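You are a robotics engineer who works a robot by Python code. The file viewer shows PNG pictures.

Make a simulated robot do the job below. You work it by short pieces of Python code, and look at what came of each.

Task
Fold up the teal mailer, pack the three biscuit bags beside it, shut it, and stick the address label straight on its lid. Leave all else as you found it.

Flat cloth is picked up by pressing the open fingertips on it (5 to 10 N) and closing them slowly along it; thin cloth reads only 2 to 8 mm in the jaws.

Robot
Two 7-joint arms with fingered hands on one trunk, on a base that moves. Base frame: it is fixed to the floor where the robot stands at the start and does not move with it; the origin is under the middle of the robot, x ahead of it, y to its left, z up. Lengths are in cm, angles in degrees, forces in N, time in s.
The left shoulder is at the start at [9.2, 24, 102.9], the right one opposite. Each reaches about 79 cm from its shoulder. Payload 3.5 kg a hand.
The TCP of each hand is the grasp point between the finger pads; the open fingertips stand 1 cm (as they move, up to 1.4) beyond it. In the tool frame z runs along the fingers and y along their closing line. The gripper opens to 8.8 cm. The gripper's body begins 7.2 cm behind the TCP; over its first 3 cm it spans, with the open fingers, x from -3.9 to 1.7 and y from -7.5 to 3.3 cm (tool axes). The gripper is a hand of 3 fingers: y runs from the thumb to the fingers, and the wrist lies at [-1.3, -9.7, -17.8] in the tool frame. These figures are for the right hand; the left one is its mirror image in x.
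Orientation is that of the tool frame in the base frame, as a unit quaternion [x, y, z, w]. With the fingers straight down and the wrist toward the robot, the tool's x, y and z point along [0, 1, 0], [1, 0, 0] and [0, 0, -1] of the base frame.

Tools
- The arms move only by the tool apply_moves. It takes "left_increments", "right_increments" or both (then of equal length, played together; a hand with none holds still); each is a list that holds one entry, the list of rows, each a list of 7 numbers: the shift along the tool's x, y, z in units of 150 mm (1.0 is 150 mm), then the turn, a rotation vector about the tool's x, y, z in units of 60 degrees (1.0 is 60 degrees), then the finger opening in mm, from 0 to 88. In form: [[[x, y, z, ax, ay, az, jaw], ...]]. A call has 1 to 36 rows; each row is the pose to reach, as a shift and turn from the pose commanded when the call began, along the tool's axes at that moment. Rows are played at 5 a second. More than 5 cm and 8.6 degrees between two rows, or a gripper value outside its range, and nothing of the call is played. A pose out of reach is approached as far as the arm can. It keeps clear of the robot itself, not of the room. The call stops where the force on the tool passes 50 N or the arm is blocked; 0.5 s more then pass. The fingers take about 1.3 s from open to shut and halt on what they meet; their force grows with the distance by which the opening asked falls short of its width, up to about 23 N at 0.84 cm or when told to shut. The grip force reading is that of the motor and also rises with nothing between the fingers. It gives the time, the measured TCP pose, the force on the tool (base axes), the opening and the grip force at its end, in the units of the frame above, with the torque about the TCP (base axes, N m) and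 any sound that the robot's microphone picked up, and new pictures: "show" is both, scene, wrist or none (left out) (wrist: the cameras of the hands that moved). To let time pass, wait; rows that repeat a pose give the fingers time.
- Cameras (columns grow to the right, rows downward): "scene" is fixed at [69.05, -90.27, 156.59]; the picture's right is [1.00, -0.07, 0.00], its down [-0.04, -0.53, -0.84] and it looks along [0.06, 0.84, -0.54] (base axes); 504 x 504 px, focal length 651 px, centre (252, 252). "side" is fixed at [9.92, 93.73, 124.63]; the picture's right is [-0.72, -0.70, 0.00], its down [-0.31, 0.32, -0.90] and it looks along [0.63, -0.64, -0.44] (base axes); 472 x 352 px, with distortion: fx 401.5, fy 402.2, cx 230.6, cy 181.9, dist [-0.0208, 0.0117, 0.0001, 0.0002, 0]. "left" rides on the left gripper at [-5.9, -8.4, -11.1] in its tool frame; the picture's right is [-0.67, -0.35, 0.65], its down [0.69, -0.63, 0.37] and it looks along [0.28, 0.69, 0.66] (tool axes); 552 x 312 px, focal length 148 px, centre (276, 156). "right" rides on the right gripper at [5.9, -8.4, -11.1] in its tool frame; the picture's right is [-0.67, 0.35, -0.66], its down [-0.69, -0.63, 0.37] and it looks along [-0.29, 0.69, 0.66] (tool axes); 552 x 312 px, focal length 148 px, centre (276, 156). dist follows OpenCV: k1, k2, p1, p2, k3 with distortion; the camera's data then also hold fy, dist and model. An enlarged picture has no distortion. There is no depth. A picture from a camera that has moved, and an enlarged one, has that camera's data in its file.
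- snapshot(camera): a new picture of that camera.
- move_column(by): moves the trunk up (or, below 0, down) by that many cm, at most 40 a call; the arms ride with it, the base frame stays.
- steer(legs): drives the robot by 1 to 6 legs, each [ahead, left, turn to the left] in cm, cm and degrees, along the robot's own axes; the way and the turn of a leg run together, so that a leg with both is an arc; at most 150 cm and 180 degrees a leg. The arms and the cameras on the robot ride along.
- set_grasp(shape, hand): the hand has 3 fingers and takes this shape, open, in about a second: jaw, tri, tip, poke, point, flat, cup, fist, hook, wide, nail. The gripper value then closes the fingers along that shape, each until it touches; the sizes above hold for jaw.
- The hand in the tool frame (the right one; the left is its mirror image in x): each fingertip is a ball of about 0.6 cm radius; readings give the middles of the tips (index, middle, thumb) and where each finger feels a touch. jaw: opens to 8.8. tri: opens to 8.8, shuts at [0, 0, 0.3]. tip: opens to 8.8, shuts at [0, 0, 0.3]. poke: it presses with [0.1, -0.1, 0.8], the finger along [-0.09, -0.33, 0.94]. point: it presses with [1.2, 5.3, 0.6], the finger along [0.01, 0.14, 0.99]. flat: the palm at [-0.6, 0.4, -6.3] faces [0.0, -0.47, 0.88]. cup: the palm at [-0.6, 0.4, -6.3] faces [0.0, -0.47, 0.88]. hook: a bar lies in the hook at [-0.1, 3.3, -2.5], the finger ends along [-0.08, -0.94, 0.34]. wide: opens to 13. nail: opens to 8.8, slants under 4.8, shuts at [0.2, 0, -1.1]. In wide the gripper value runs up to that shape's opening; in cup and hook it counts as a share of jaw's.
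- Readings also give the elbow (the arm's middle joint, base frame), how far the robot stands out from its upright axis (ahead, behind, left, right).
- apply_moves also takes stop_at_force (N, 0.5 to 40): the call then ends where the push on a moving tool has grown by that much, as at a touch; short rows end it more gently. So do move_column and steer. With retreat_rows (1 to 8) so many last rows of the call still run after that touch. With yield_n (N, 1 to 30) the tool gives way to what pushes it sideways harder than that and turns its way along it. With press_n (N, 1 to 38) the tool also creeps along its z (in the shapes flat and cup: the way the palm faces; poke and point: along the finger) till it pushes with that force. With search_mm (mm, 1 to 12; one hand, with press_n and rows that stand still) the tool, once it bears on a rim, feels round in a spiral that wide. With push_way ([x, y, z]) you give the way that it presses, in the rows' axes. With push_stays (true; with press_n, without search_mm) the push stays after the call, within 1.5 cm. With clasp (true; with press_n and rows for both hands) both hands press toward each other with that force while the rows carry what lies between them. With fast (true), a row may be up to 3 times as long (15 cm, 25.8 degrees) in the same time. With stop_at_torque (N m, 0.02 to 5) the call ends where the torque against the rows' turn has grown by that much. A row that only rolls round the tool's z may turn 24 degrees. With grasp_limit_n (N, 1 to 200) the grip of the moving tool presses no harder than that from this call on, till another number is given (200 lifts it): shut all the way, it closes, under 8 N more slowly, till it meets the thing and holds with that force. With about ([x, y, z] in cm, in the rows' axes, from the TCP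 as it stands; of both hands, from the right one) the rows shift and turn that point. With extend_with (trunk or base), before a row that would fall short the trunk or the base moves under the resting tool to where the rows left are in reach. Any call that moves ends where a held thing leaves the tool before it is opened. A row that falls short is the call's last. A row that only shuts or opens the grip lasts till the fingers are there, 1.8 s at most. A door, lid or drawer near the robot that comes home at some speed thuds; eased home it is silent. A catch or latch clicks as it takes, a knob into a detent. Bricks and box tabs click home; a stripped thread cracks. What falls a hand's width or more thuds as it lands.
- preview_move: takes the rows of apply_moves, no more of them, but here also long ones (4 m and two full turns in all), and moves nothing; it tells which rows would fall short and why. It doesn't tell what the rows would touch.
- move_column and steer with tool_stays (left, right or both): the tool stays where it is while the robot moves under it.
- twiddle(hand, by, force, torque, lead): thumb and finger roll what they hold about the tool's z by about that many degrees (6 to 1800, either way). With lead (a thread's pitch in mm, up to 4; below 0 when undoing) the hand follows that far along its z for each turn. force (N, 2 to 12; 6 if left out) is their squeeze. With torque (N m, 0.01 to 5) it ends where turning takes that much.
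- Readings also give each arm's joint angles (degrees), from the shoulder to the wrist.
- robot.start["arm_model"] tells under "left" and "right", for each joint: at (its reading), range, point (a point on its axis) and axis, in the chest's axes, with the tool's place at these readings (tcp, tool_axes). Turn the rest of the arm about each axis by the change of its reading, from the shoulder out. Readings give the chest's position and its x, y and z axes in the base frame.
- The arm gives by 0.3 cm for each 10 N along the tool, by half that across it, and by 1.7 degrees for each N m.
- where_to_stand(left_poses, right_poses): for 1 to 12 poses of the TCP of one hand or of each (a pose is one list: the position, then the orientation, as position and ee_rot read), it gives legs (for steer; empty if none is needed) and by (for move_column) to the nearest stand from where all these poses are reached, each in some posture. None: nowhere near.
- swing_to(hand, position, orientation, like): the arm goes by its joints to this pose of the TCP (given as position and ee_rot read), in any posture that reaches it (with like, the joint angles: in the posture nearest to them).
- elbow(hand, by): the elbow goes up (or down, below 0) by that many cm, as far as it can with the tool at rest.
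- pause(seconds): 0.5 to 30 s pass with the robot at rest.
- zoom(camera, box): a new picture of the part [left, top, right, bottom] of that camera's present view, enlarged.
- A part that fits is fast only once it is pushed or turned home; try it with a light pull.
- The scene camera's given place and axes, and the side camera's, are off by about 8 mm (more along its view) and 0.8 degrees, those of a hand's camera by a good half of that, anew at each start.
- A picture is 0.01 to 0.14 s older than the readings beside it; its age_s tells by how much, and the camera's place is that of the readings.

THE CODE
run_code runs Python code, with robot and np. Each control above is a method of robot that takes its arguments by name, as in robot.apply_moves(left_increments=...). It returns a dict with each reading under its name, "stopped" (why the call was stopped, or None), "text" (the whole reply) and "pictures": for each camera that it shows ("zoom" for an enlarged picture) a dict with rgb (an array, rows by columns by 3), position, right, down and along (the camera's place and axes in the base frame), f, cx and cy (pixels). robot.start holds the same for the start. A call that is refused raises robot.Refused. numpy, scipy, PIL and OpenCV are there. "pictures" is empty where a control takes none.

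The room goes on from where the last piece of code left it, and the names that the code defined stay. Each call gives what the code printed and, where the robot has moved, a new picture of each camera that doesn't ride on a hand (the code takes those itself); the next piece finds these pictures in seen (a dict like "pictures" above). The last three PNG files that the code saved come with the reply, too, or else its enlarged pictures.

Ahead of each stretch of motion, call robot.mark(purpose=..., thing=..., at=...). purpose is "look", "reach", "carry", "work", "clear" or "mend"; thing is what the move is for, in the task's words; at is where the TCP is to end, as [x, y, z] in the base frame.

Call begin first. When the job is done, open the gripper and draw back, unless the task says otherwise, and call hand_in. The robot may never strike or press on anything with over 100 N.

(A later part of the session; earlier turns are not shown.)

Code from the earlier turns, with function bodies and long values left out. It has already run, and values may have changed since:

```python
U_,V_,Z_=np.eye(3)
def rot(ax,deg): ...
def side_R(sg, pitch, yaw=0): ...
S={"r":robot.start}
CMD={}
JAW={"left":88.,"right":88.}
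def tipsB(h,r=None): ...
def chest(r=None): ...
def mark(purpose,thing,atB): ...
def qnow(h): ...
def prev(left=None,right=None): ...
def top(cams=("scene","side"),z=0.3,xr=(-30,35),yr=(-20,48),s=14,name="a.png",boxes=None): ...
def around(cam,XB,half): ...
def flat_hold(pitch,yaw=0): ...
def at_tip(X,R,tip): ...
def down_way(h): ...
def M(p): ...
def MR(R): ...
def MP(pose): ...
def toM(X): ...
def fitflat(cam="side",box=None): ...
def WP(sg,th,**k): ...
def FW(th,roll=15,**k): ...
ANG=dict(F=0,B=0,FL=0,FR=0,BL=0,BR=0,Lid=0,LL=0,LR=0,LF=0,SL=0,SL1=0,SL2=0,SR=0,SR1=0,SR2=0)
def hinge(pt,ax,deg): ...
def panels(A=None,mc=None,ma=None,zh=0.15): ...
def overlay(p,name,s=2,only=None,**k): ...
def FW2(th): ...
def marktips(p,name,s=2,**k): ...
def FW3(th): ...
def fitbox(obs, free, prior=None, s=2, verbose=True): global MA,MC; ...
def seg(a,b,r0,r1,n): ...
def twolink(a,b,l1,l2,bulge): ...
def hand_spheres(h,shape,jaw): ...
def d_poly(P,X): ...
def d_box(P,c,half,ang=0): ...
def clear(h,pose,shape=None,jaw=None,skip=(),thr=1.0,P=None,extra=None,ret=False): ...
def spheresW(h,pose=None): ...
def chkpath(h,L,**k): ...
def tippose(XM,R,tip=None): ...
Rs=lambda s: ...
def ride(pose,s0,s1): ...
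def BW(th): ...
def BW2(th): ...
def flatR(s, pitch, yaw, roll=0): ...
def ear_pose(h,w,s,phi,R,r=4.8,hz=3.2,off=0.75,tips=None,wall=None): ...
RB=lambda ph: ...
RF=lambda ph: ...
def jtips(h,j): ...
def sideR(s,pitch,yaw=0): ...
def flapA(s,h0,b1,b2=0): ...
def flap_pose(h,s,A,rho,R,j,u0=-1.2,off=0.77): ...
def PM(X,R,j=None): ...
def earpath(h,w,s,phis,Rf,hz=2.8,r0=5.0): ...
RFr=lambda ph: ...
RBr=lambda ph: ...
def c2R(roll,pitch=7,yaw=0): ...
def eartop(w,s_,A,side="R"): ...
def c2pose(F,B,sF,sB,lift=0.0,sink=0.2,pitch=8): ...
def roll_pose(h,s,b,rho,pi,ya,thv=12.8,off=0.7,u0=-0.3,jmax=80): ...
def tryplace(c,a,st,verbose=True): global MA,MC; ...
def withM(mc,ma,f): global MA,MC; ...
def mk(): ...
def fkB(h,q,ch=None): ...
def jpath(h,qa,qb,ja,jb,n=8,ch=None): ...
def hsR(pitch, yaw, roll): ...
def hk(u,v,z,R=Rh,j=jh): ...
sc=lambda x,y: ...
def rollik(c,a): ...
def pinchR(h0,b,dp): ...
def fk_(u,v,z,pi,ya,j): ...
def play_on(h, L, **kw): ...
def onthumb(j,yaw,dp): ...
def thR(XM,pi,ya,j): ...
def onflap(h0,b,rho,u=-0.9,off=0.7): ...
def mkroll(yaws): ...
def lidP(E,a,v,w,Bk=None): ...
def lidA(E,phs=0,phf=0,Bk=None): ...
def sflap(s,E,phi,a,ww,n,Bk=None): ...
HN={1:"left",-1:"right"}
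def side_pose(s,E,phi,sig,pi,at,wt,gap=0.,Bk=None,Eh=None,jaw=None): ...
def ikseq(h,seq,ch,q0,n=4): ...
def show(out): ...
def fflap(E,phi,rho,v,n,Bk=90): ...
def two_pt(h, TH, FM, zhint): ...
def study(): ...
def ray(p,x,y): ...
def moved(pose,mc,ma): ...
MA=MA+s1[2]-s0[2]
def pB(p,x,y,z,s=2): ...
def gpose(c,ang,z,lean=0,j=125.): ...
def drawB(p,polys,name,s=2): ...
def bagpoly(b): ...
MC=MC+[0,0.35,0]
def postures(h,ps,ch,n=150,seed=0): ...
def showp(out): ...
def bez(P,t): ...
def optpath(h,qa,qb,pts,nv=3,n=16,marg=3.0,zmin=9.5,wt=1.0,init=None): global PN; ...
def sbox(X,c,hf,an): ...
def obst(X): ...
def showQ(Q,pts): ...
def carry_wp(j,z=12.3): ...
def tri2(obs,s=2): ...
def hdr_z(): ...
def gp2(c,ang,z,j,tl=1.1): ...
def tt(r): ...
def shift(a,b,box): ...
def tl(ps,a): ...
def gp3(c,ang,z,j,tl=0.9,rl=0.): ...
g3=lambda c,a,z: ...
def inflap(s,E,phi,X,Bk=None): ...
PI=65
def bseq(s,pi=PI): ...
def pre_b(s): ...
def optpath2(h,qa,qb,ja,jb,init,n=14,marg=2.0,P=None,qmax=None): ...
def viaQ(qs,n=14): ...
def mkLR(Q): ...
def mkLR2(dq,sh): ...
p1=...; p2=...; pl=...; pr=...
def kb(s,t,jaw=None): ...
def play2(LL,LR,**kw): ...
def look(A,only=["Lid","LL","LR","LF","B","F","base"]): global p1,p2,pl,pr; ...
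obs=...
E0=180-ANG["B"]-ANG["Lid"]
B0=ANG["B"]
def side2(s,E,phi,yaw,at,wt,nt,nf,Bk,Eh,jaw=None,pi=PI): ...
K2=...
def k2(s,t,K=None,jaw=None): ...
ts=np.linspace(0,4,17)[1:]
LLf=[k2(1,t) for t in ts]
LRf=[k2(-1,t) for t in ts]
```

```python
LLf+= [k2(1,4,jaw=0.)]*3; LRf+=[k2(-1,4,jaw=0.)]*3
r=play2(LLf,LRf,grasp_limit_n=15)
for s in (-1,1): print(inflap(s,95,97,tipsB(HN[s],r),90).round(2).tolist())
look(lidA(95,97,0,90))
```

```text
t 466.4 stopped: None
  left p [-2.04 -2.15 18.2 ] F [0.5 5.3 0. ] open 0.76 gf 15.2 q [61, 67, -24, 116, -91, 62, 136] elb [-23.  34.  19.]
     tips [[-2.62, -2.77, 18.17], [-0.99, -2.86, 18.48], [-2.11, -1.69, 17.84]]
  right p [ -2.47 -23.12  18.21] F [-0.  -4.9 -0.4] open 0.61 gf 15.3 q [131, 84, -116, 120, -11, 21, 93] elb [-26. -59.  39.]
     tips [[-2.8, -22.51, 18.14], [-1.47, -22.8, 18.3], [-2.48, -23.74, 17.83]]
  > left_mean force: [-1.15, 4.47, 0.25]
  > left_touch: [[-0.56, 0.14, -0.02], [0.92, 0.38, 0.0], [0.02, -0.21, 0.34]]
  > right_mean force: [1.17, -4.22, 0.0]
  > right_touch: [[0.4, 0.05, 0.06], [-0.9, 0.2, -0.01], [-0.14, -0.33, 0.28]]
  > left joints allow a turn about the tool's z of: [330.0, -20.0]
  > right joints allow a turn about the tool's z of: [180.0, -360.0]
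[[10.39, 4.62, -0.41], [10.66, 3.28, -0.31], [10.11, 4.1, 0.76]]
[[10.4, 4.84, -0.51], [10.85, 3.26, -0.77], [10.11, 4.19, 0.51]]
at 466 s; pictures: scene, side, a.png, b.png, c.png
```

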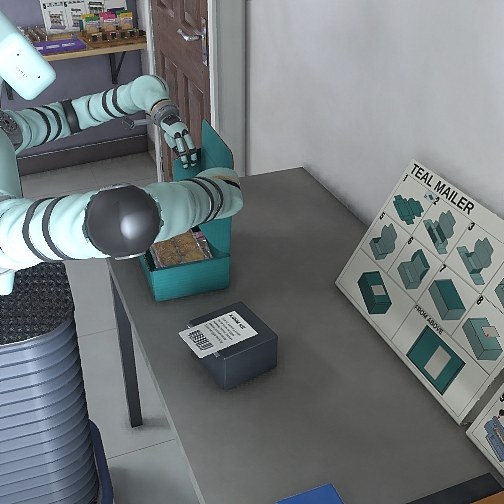

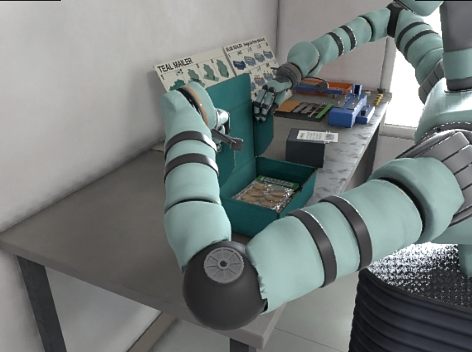

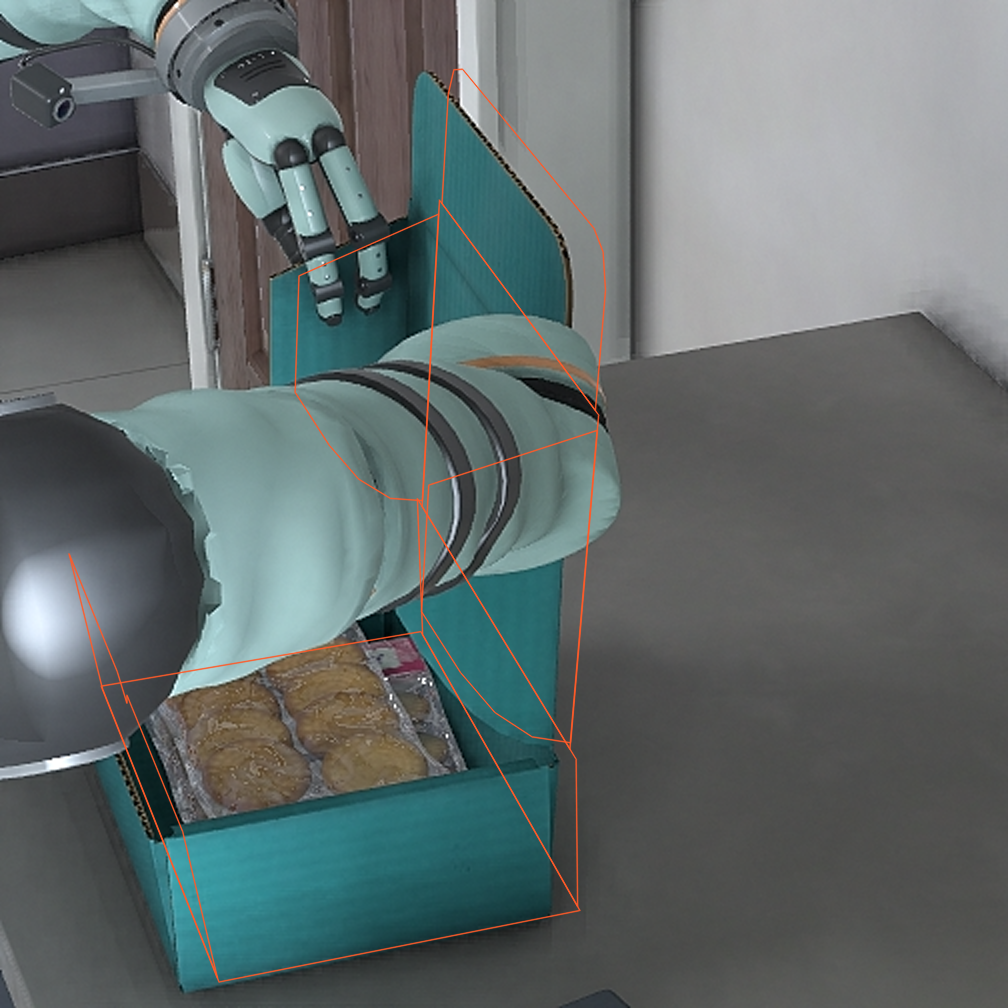

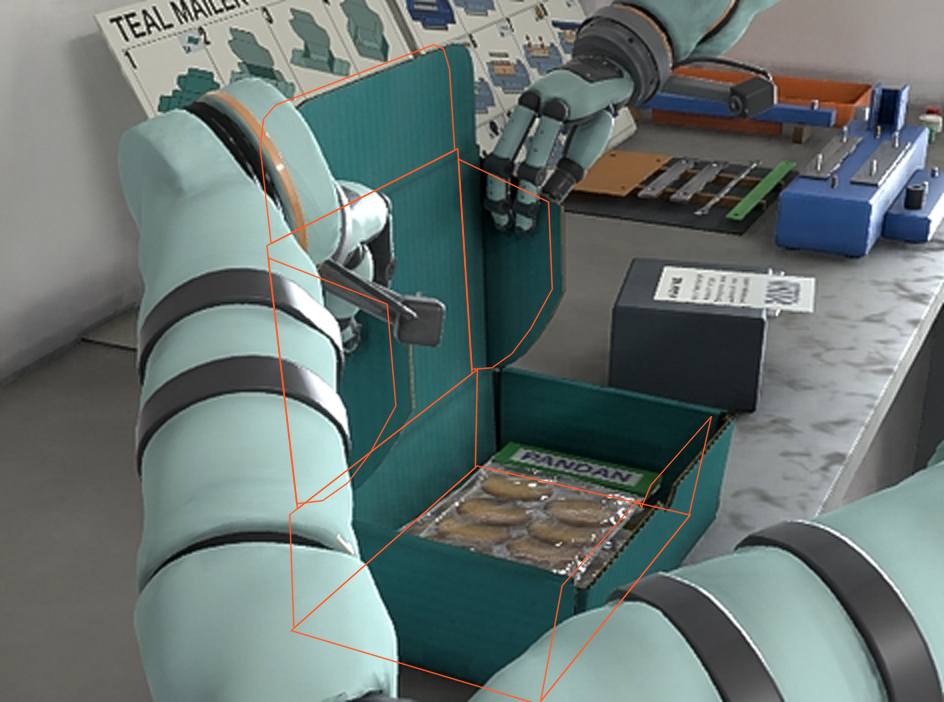

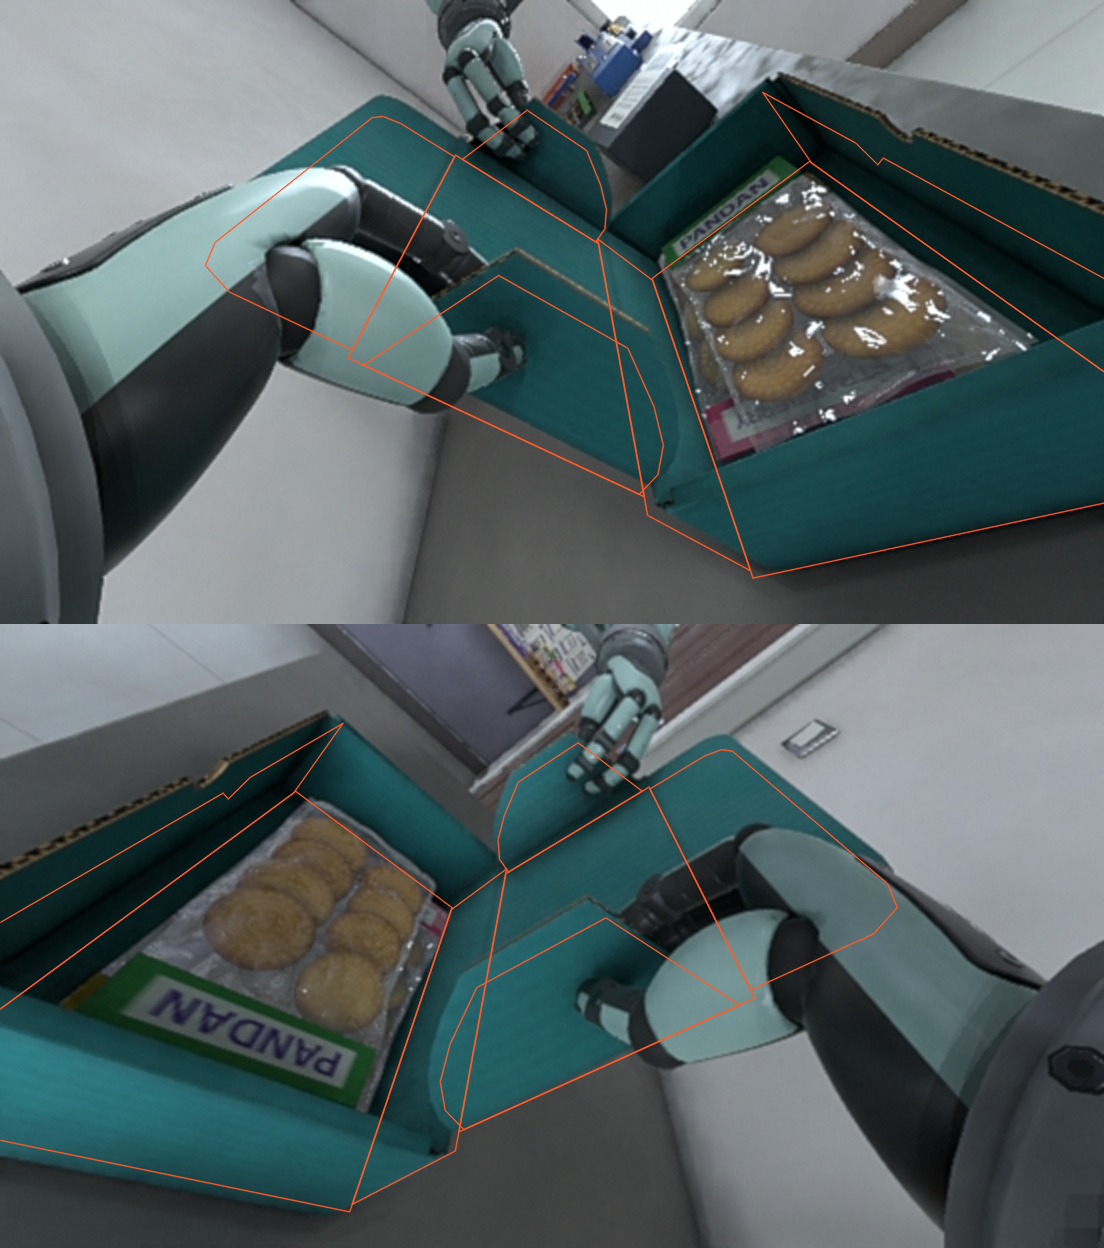

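```python
ANG.update(LL=97,LR=97,Lid=-5); MC[2]=0.14
obs=[(p1,183,992,"SR",-7.75,-12),(p1,552,917,"SR",7.75,-12),(p1,168,838,"SR",-7.75,-19.3),(p1,551,765,"SR",7.75,-19.3),(p1,272,277,"LL",26.9,17.3),(p1,427,72,"LF",36.45,8.7),(p1,409,206,"Lid",29.75,10.9),
(p2,583,585,"F",-14.9,11.7),(p2,736,418,"F",-14.9,-11.7),(p2,562,205,"LR",26.9,-17.3),(p2,565,288,"LR",21.4,-17.3),(p2,412,405,"LL",21.4,17.3),(p2,462,44,"LF",36.45,-8.7),
(pl,910,138,"F",-13.9,0),(pl,779,74,"F",-14.9,-11.7),(pl,516,251,"LL",26.9,17.3),(pl,649,328,"LL",21.4,17.3),(pr,204,158,"F",-13.9,0),(pr,328,89,"F",-14.9,11.7),(pr,589,274,"LR",26.9,-17.3),(pr,457,343,"LR",21.4,-17.3)]
fitbox(obs,["u","v","a","B","Lid","LL","LR","F"]); look(ANG); MC[2]=0
E0=180-ANG["B"]-ANG["Lid"]; B0=ANG["B"]; print(E0)
for s,n in ((-1,"LR"),(1,"LL")):
    h=HN[s]; print(h,"real",inflap(s,E0,ANG[n],tipsB(h,S["r"]),B0).round(2).tolist(),"tcp",inflap(s,E0,ANG[n],CMD[h][0],B0).round(2))
```

```text
{'u': np.float64(-7.89), 'v': np.float64(-12.68), 'a': np.float64(-1.52), 'B': np.float64(86.89), 'Lid': np.float64(-0.51), 'LL': np.float64(96.37), 'LR': np.float64(101.46), 'F': np.float64(83.64)} res cm [0.14 0.06 0.04 0.11 0.18 0.25 0.29 0.14 0.19 0.2  0.35 0.22 0.22 0.36
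 0.05 0.14 0.1  0.29 0.29 0.29 0.09]
93.62067558288813
right real [[10.57, 3.49, -0.53], [10.8, 2.14, -0.54], [10.28, 2.88, 0.6]] tcp [10.69  2.87 -0.06]
left real [[10.57, 3.73, -0.44], [10.98, 2.14, -0.67], [10.27, 3.12, 0.59]] tcp [10.68  2.95  0.19]
at 466 s; pictures: a.png, b.png, c.png
```

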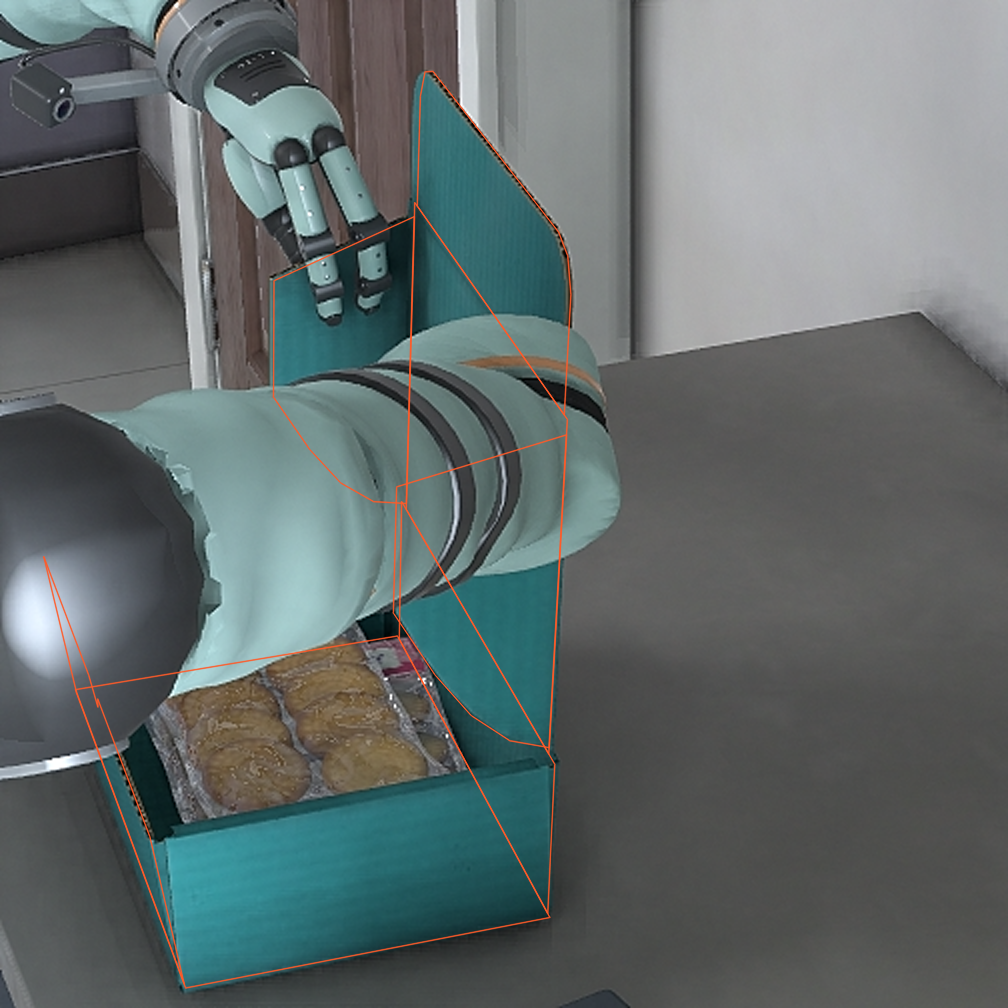

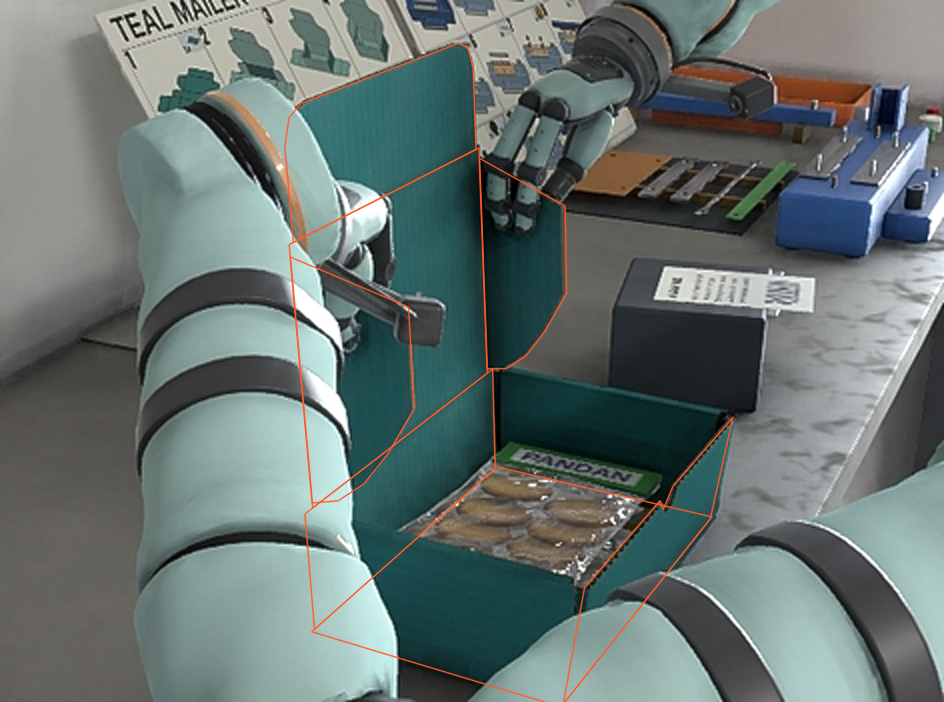

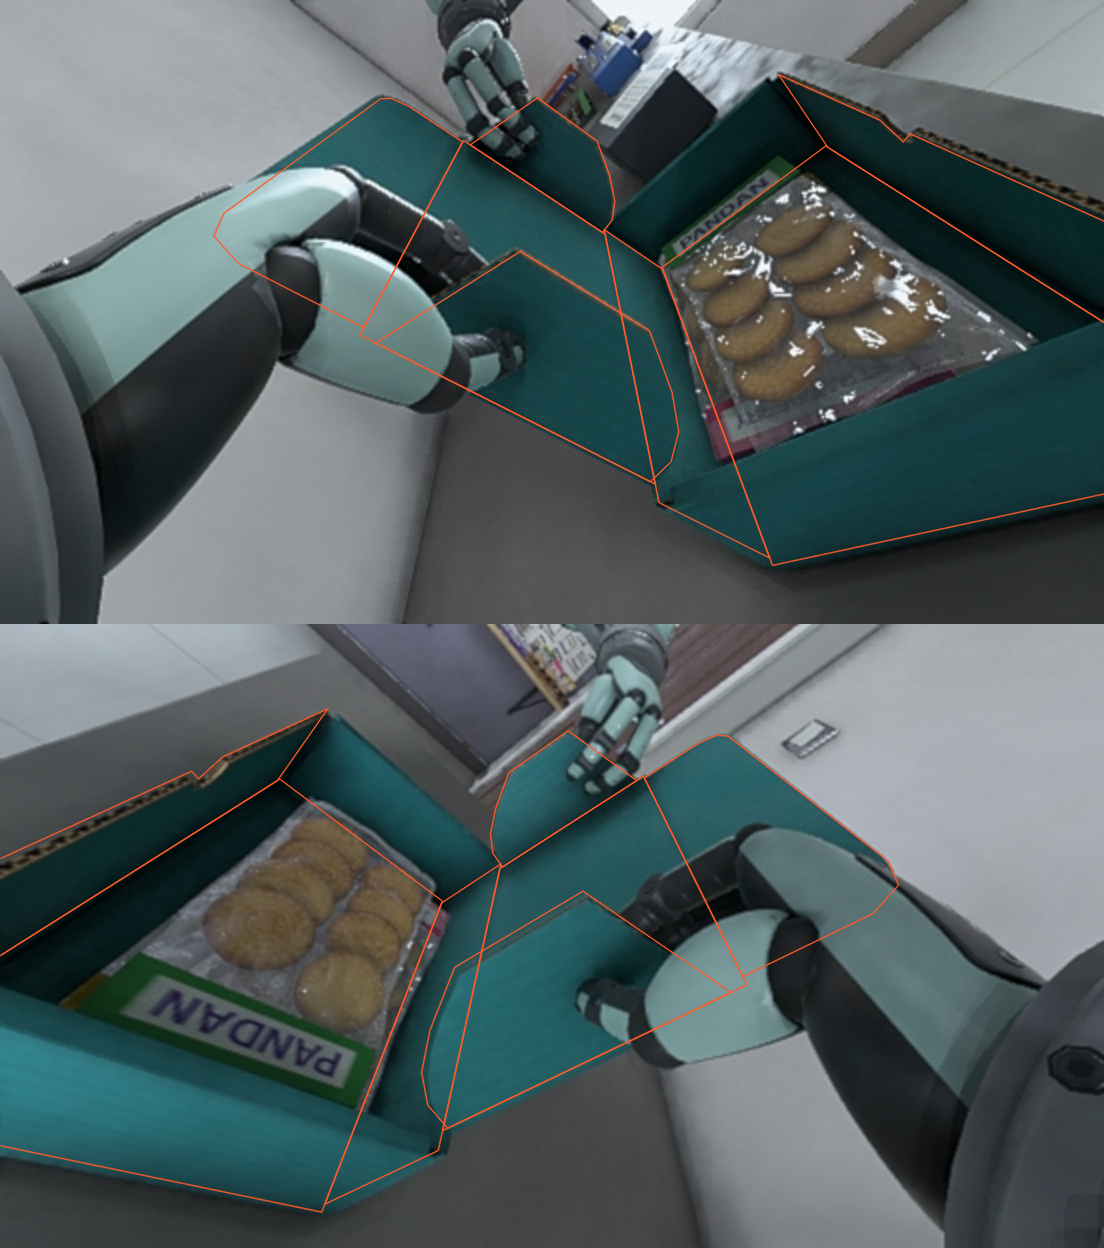

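```python
P0={s:CMD[HN[s]] for s in (-1,1)}; MC0=MC.copy()
def lidcoords(E,X,Bk):
    X=toM(X); o=lidP(E,0,0,0,Bk); A=np.array([lidP(E,*e,Bk)-o for e in np.eye(3)]); return (X-o)@A.T
LC={s:lidcoords(E0,P0[s][0],B0) for s in (-1,1)}; print(LC)
def swing_pose(s,E,jaw=0.):
    Bk=np.interp(E,[35,60,75,E0],[86,88,90,B0]); rec=np.interp(E,[35,68],[5.,0]); da=np.interp(E,[35,85,E0],[-0.1,-0.15,0]); lag=np.interp(E,[35,70,E0],[11,0,0]); dv=np.interp(E,[35,55],[0.15,0])
    a,v,w=LC[s]; X=M(lidP(E,a+da,v+s*dv,w,Bk)+[rec,0,0]); ax=rot(Z_,MA).apply(V_)
    return (X,rot(ax,E-E0+lag)*P0[s][1],jaw),Bk,rec
Es=np.linspace(E0,35,8)
for s in (-1,1):
    h=HN[s]; sq=[]
    for E in Es:
        ps,Bk,rec=swing_pose(s,E); sq.append(ps)
        if s<0: print(round(E),toM(ps[0]).round(1),clear(h,ps,jaw=3,P=panels(lidA(E,97,0,Bk),mc=M([rec,0,0])),thr=0.8,skip=("LR","LL")))
    show(ikseq(h,sq,chest(),qnow(h)))
Es=E0+(35-E0)*(0.5-0.5*np.cos(np.linspace(0,np.pi,17)[1:]))*0.5+(35-E0)*np.linspace(0,1,17)[1:]*0.5
LLs=[swing_pose(1,E)[0] for E in Es]; LRs=[swing_pose(-1,E)[0] for E in Es]; prev(left=LLs,right=LRs); print(Es.round(0))
```

```text
{-1: array([ 10.68936426, -10.27274151,   2.8007629 ]), 1: array([10.67976998, 10.76642044,  2.9523865 ])}
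94 [  5.9 -10.3  18.2] {}
85 [  4.2 -10.3  17.7] {}
77 [  2.5 -10.3  17. ] {}
68 [  1.2 -10.3  16.2] {}
60 [  1.4 -10.3  15.2] {}
52 [  1.7 -10.3  14. ] {'Lid': ('middle', 0.8)}
43 [  2.1 -10.4  12.6] {'Lid': ('middle', 0.6), 'LF': ('middle', 0.7)}
35 [  2.8 -10.4  11.2] {'Lid': ('middle', 0.4), 'LF': ('middle', 0.5)}
    0 [ 125   84 -108  119  -20   23  100] e 0.0 elb [-25. -59.  38.]
    1 [ 121   88 -105  127  -26   13  102] e 0.0 elb [-27. -61.  37.]
    2 [ 118   91 -105  134  -27    3   99] e 0.0 elb [-28. -62.  36.]
    3 [ 110   93 -100  140  -24   -6   89] e 0.0 elb [-29. -63.  35.]
    4 [ 96  93 -89 141 -23 -10  82] e 0.0 elb [-29. -63.  32.]
    5 [ 83  91 -78 141 -27 -13  78] e 0.0 elb [-29. -64.  30.]
    6 [ 70  88 -68 140 -33 -15  75] e 0.0 elb [-29. -64.  27.]
    7 [ 58  84 -60 138 -41 -15  72] e 0.0 elb [-29. -64.  23.]
    0 [ 63  69 -28 115 -86  58 134] e 0.0 elb [-23.  35.  21.]
    1 [ 59  75 -28 123 -86  47 135] e 0.0 elb [-26.  36.  21.]
    2 [ 54  80 -28 131 -88  35 136] e 0.0 elb [-28.  38.  22.]
    3 [ 48  82 -27 136 -95  26 139] e 0.0 elb [-30.  39.  22.]
    4 [  42   79  -24  137 -103   24  138] e 0.0 elb [-31.  39.  20.]
    5 [  35   73  -20  137 -108   26  131] e 0.0 elb [-32.  38.  16.]
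    6 [  30   66  -17  136 -110   27  120] e 0.0 elb [-33.  37.  12.]
    7 [  26   62  -17  134 -107   24  107] e 0.0 elb [-34.  36.  10.]
every row is in reach
left fingertips at the last pose, as now bent (base frame): [[60.9, 41.0, 88.7], [61.8, 41.2, 90.1], [61.2, 42.2, 88.8]]
right fingertips at the last pose, as now bent (base frame): [[66.3, 21.7, 88.9], [67.2, 21.8, 90.1], [67.1, 20.7, 89.0]]
[92. 89. 86. 82. 78. 74. 69. 64. 60. 55. 51. 47. 43. 40. 37. 35.]
at 466 s; pictures: scene, side
```

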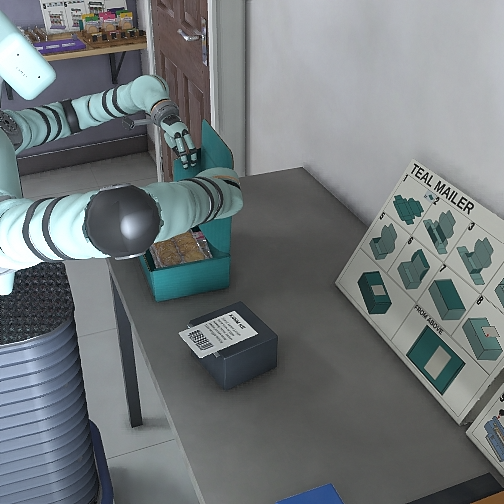

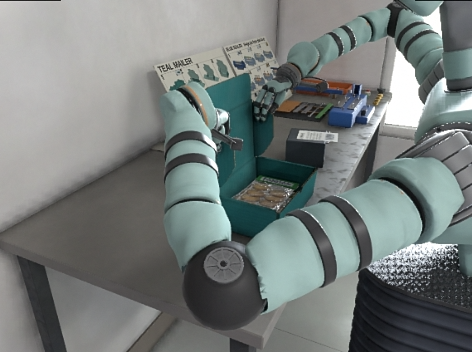

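```python
mark("work","mailer's lid",LRs[-1][0])
r=play2(LLs[:9],LRs[:9],grasp_limit_n=18)
ps,Bk,rec=swing_pose(-1,Es[8]); MC=MC0+rot(Z_,MA).apply([rec,0,0.14]); A=lidA(Es[8],98,0,Bk); look(A); MC=MC0.copy()
```

```text
t 468.7 stopped: None
  left p [-6.49 -1.97 15.15] F [-2.1  5.2  3.4] open 0.64 gf 17.7 q [37, 70, -15, 138, -109, 36, 134] elb [-31.  38.  15.]
     tips [[-6.75, -2.42, 15.13], [-5.61, -2.51, 15.99], [-6.12, -1.5, 15.03]]
  right p [ -6.99 -23.19  15.35] F [ 0.6 -5.4  1.7] open 0.68 gf 17.9 q [98, 94, -90, 142, -23, -11, 82] elb [-29. -63.  33.]
     tips [[-7.24, -22.64, 15.25], [-6.06, -22.74, 16.0], [-6.8, -23.84, 15.18]]
  > left_touch: [[-0.28, 0.03, 0.03], [1.01, 0.43, 0.04], [0.29, -0.21, 0.2]]
  > right_touch: [[0.31, 0.08, 0.0], [-1.04, 0.17, 0.1], [-0.18, -0.33, 0.1]]
  > left joints allow a turn about the tool's z of: [200.0, -20.0]
  > right joints allow a turn about the tool's z of: [10.0, -210.0]
at 469 s; pictures: scene, side, a.png, b.png, c.png
```

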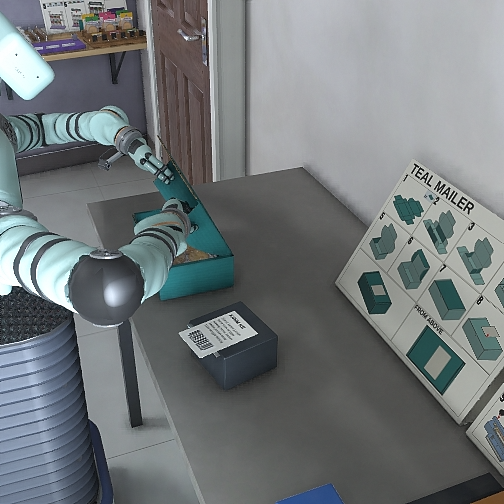

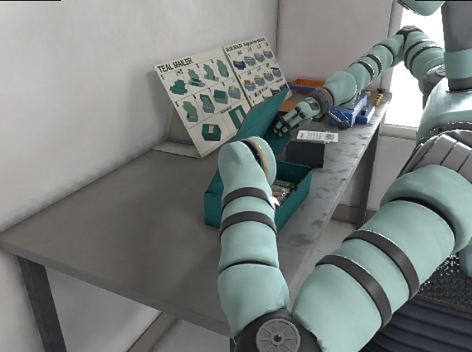

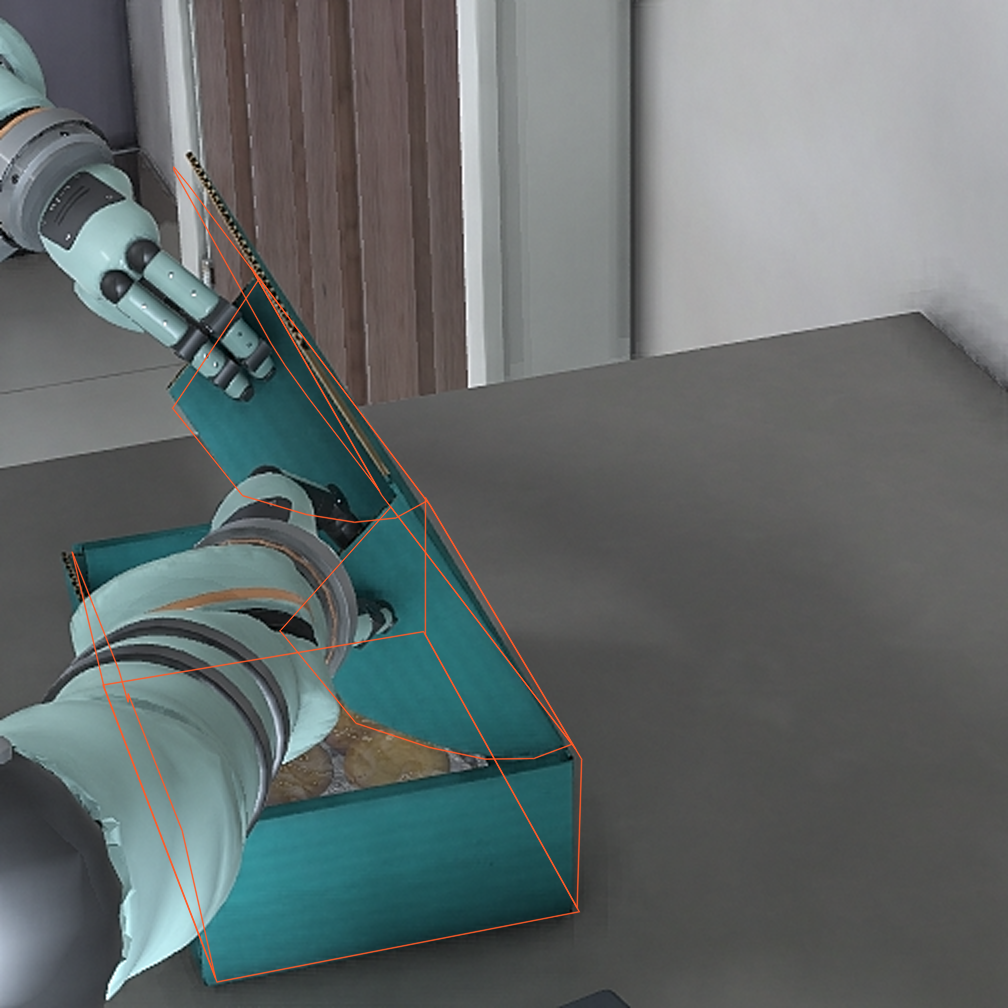

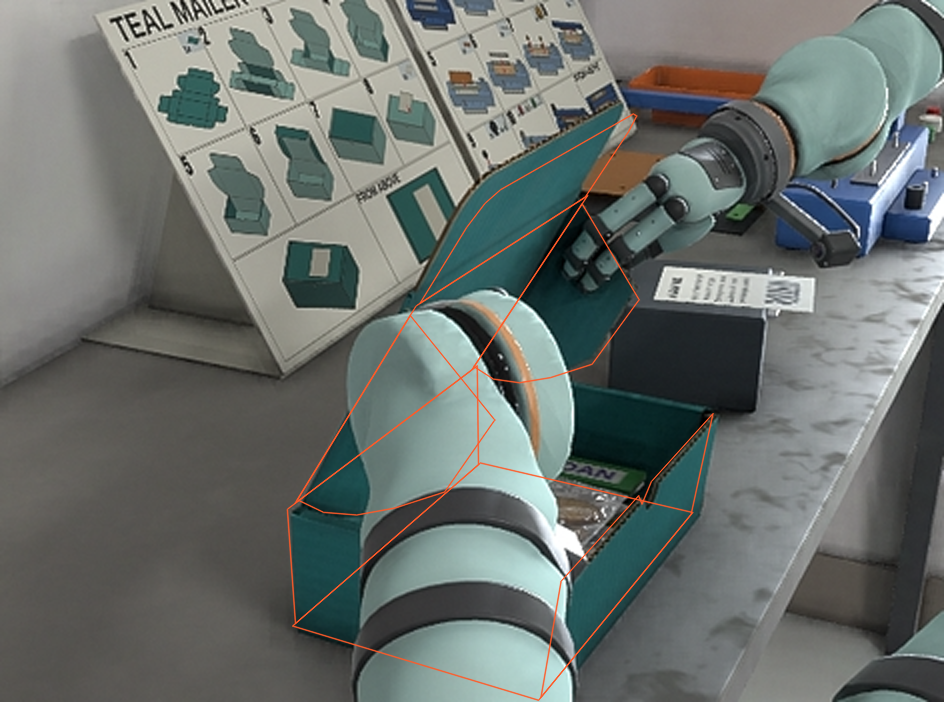

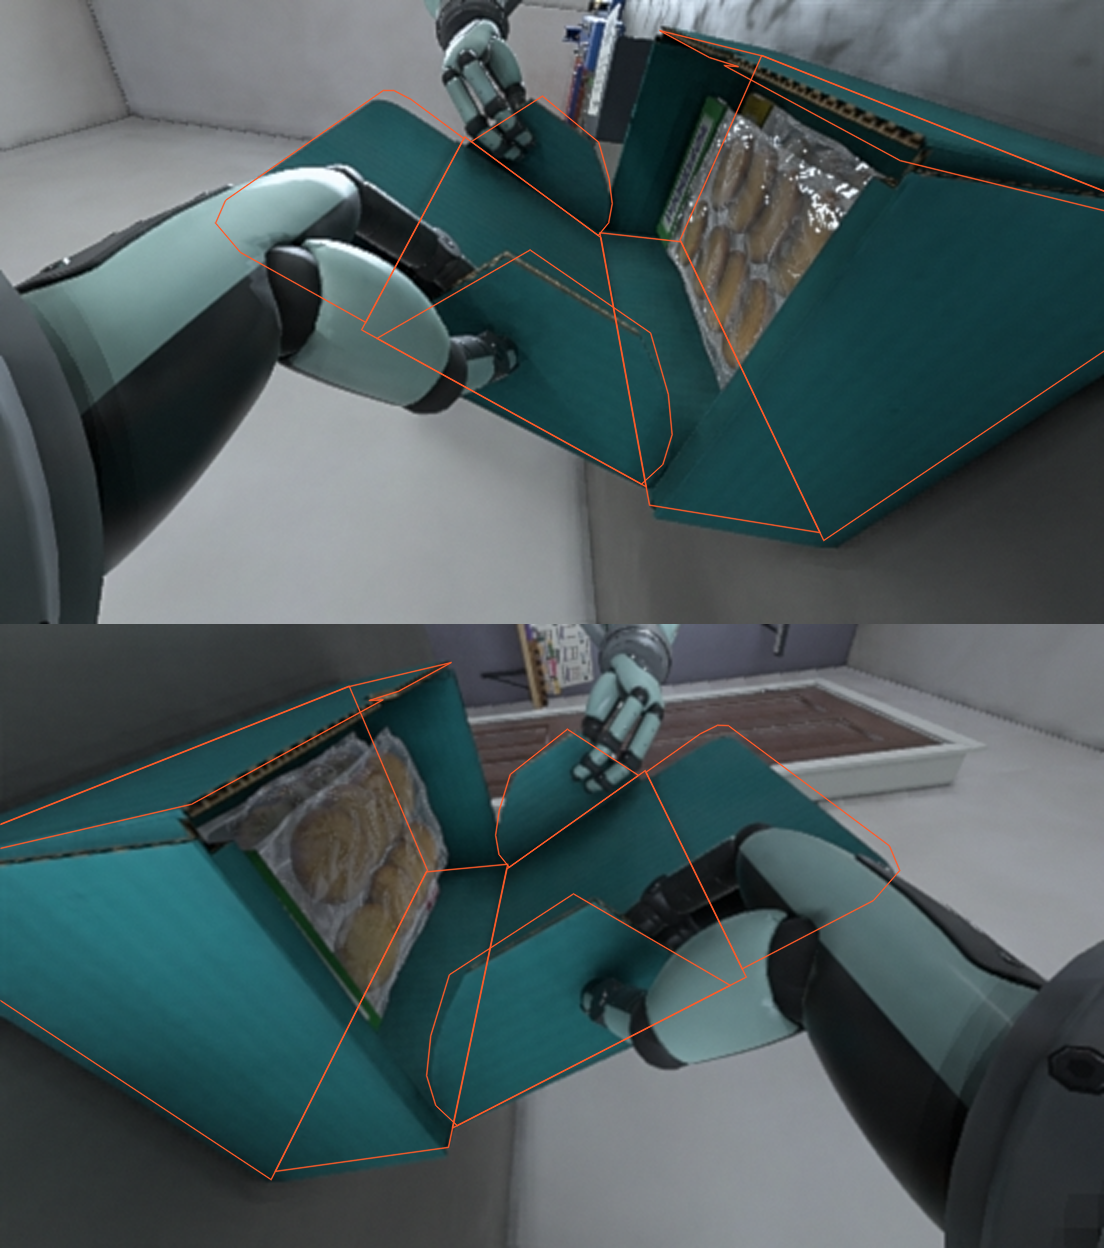

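```python
r=play2(LLs[9:],LRs[9:])
ps,Bk,rec=swing_pose(-1,35); MC=MC0+rot(Z_,MA).apply([rec,0,0.14]); ANG.update(lidA(35,94,0,Bk)); look(ANG); MC[2]=0
```

```text
t 470.8 stopped: None
  left p [-4.95 -1.77 11.09] F [0.  2.1 2.5] open 0.58 gf 18.1 q [28, 66, -21, 135, -109, 19, 115] elb [-33.  37.  12.]
     tips [[-5.11, -2.23, 10.8], [-4.35, -2.3, 12.15], [-4.56, -1.34, 11.21]]
  right p [ -5.56 -23.28  11.23] F [ 0.2 -4.3  0.1] open 0.61 gf 17.8 q [72, 87, -77, 140, -51, -22, 87] elb [-28. -63.  27.]
     tips [[-5.77, -22.73, 11.06], [-4.85, -22.82, 12.12], [-5.25, -23.95, 11.21]]
  > left_touch: [[-0.38, 0.1, 0.02], [1.04, 0.52, -0.04], [0.28, -0.12, 0.14]]
  > right_touch: [[0.41, 0.12, 0.0], [-1.03, 0.14, 0.13], [-0.23, -0.28, 0.2]]
  > left joints allow a turn about the tool's z of: [210.0, -70.0]
  > right joints allow a turn about the tool's z of: [140.0, -70.0]
at 471 s; pictures: scene, side, a.png, b.png, c.png
```

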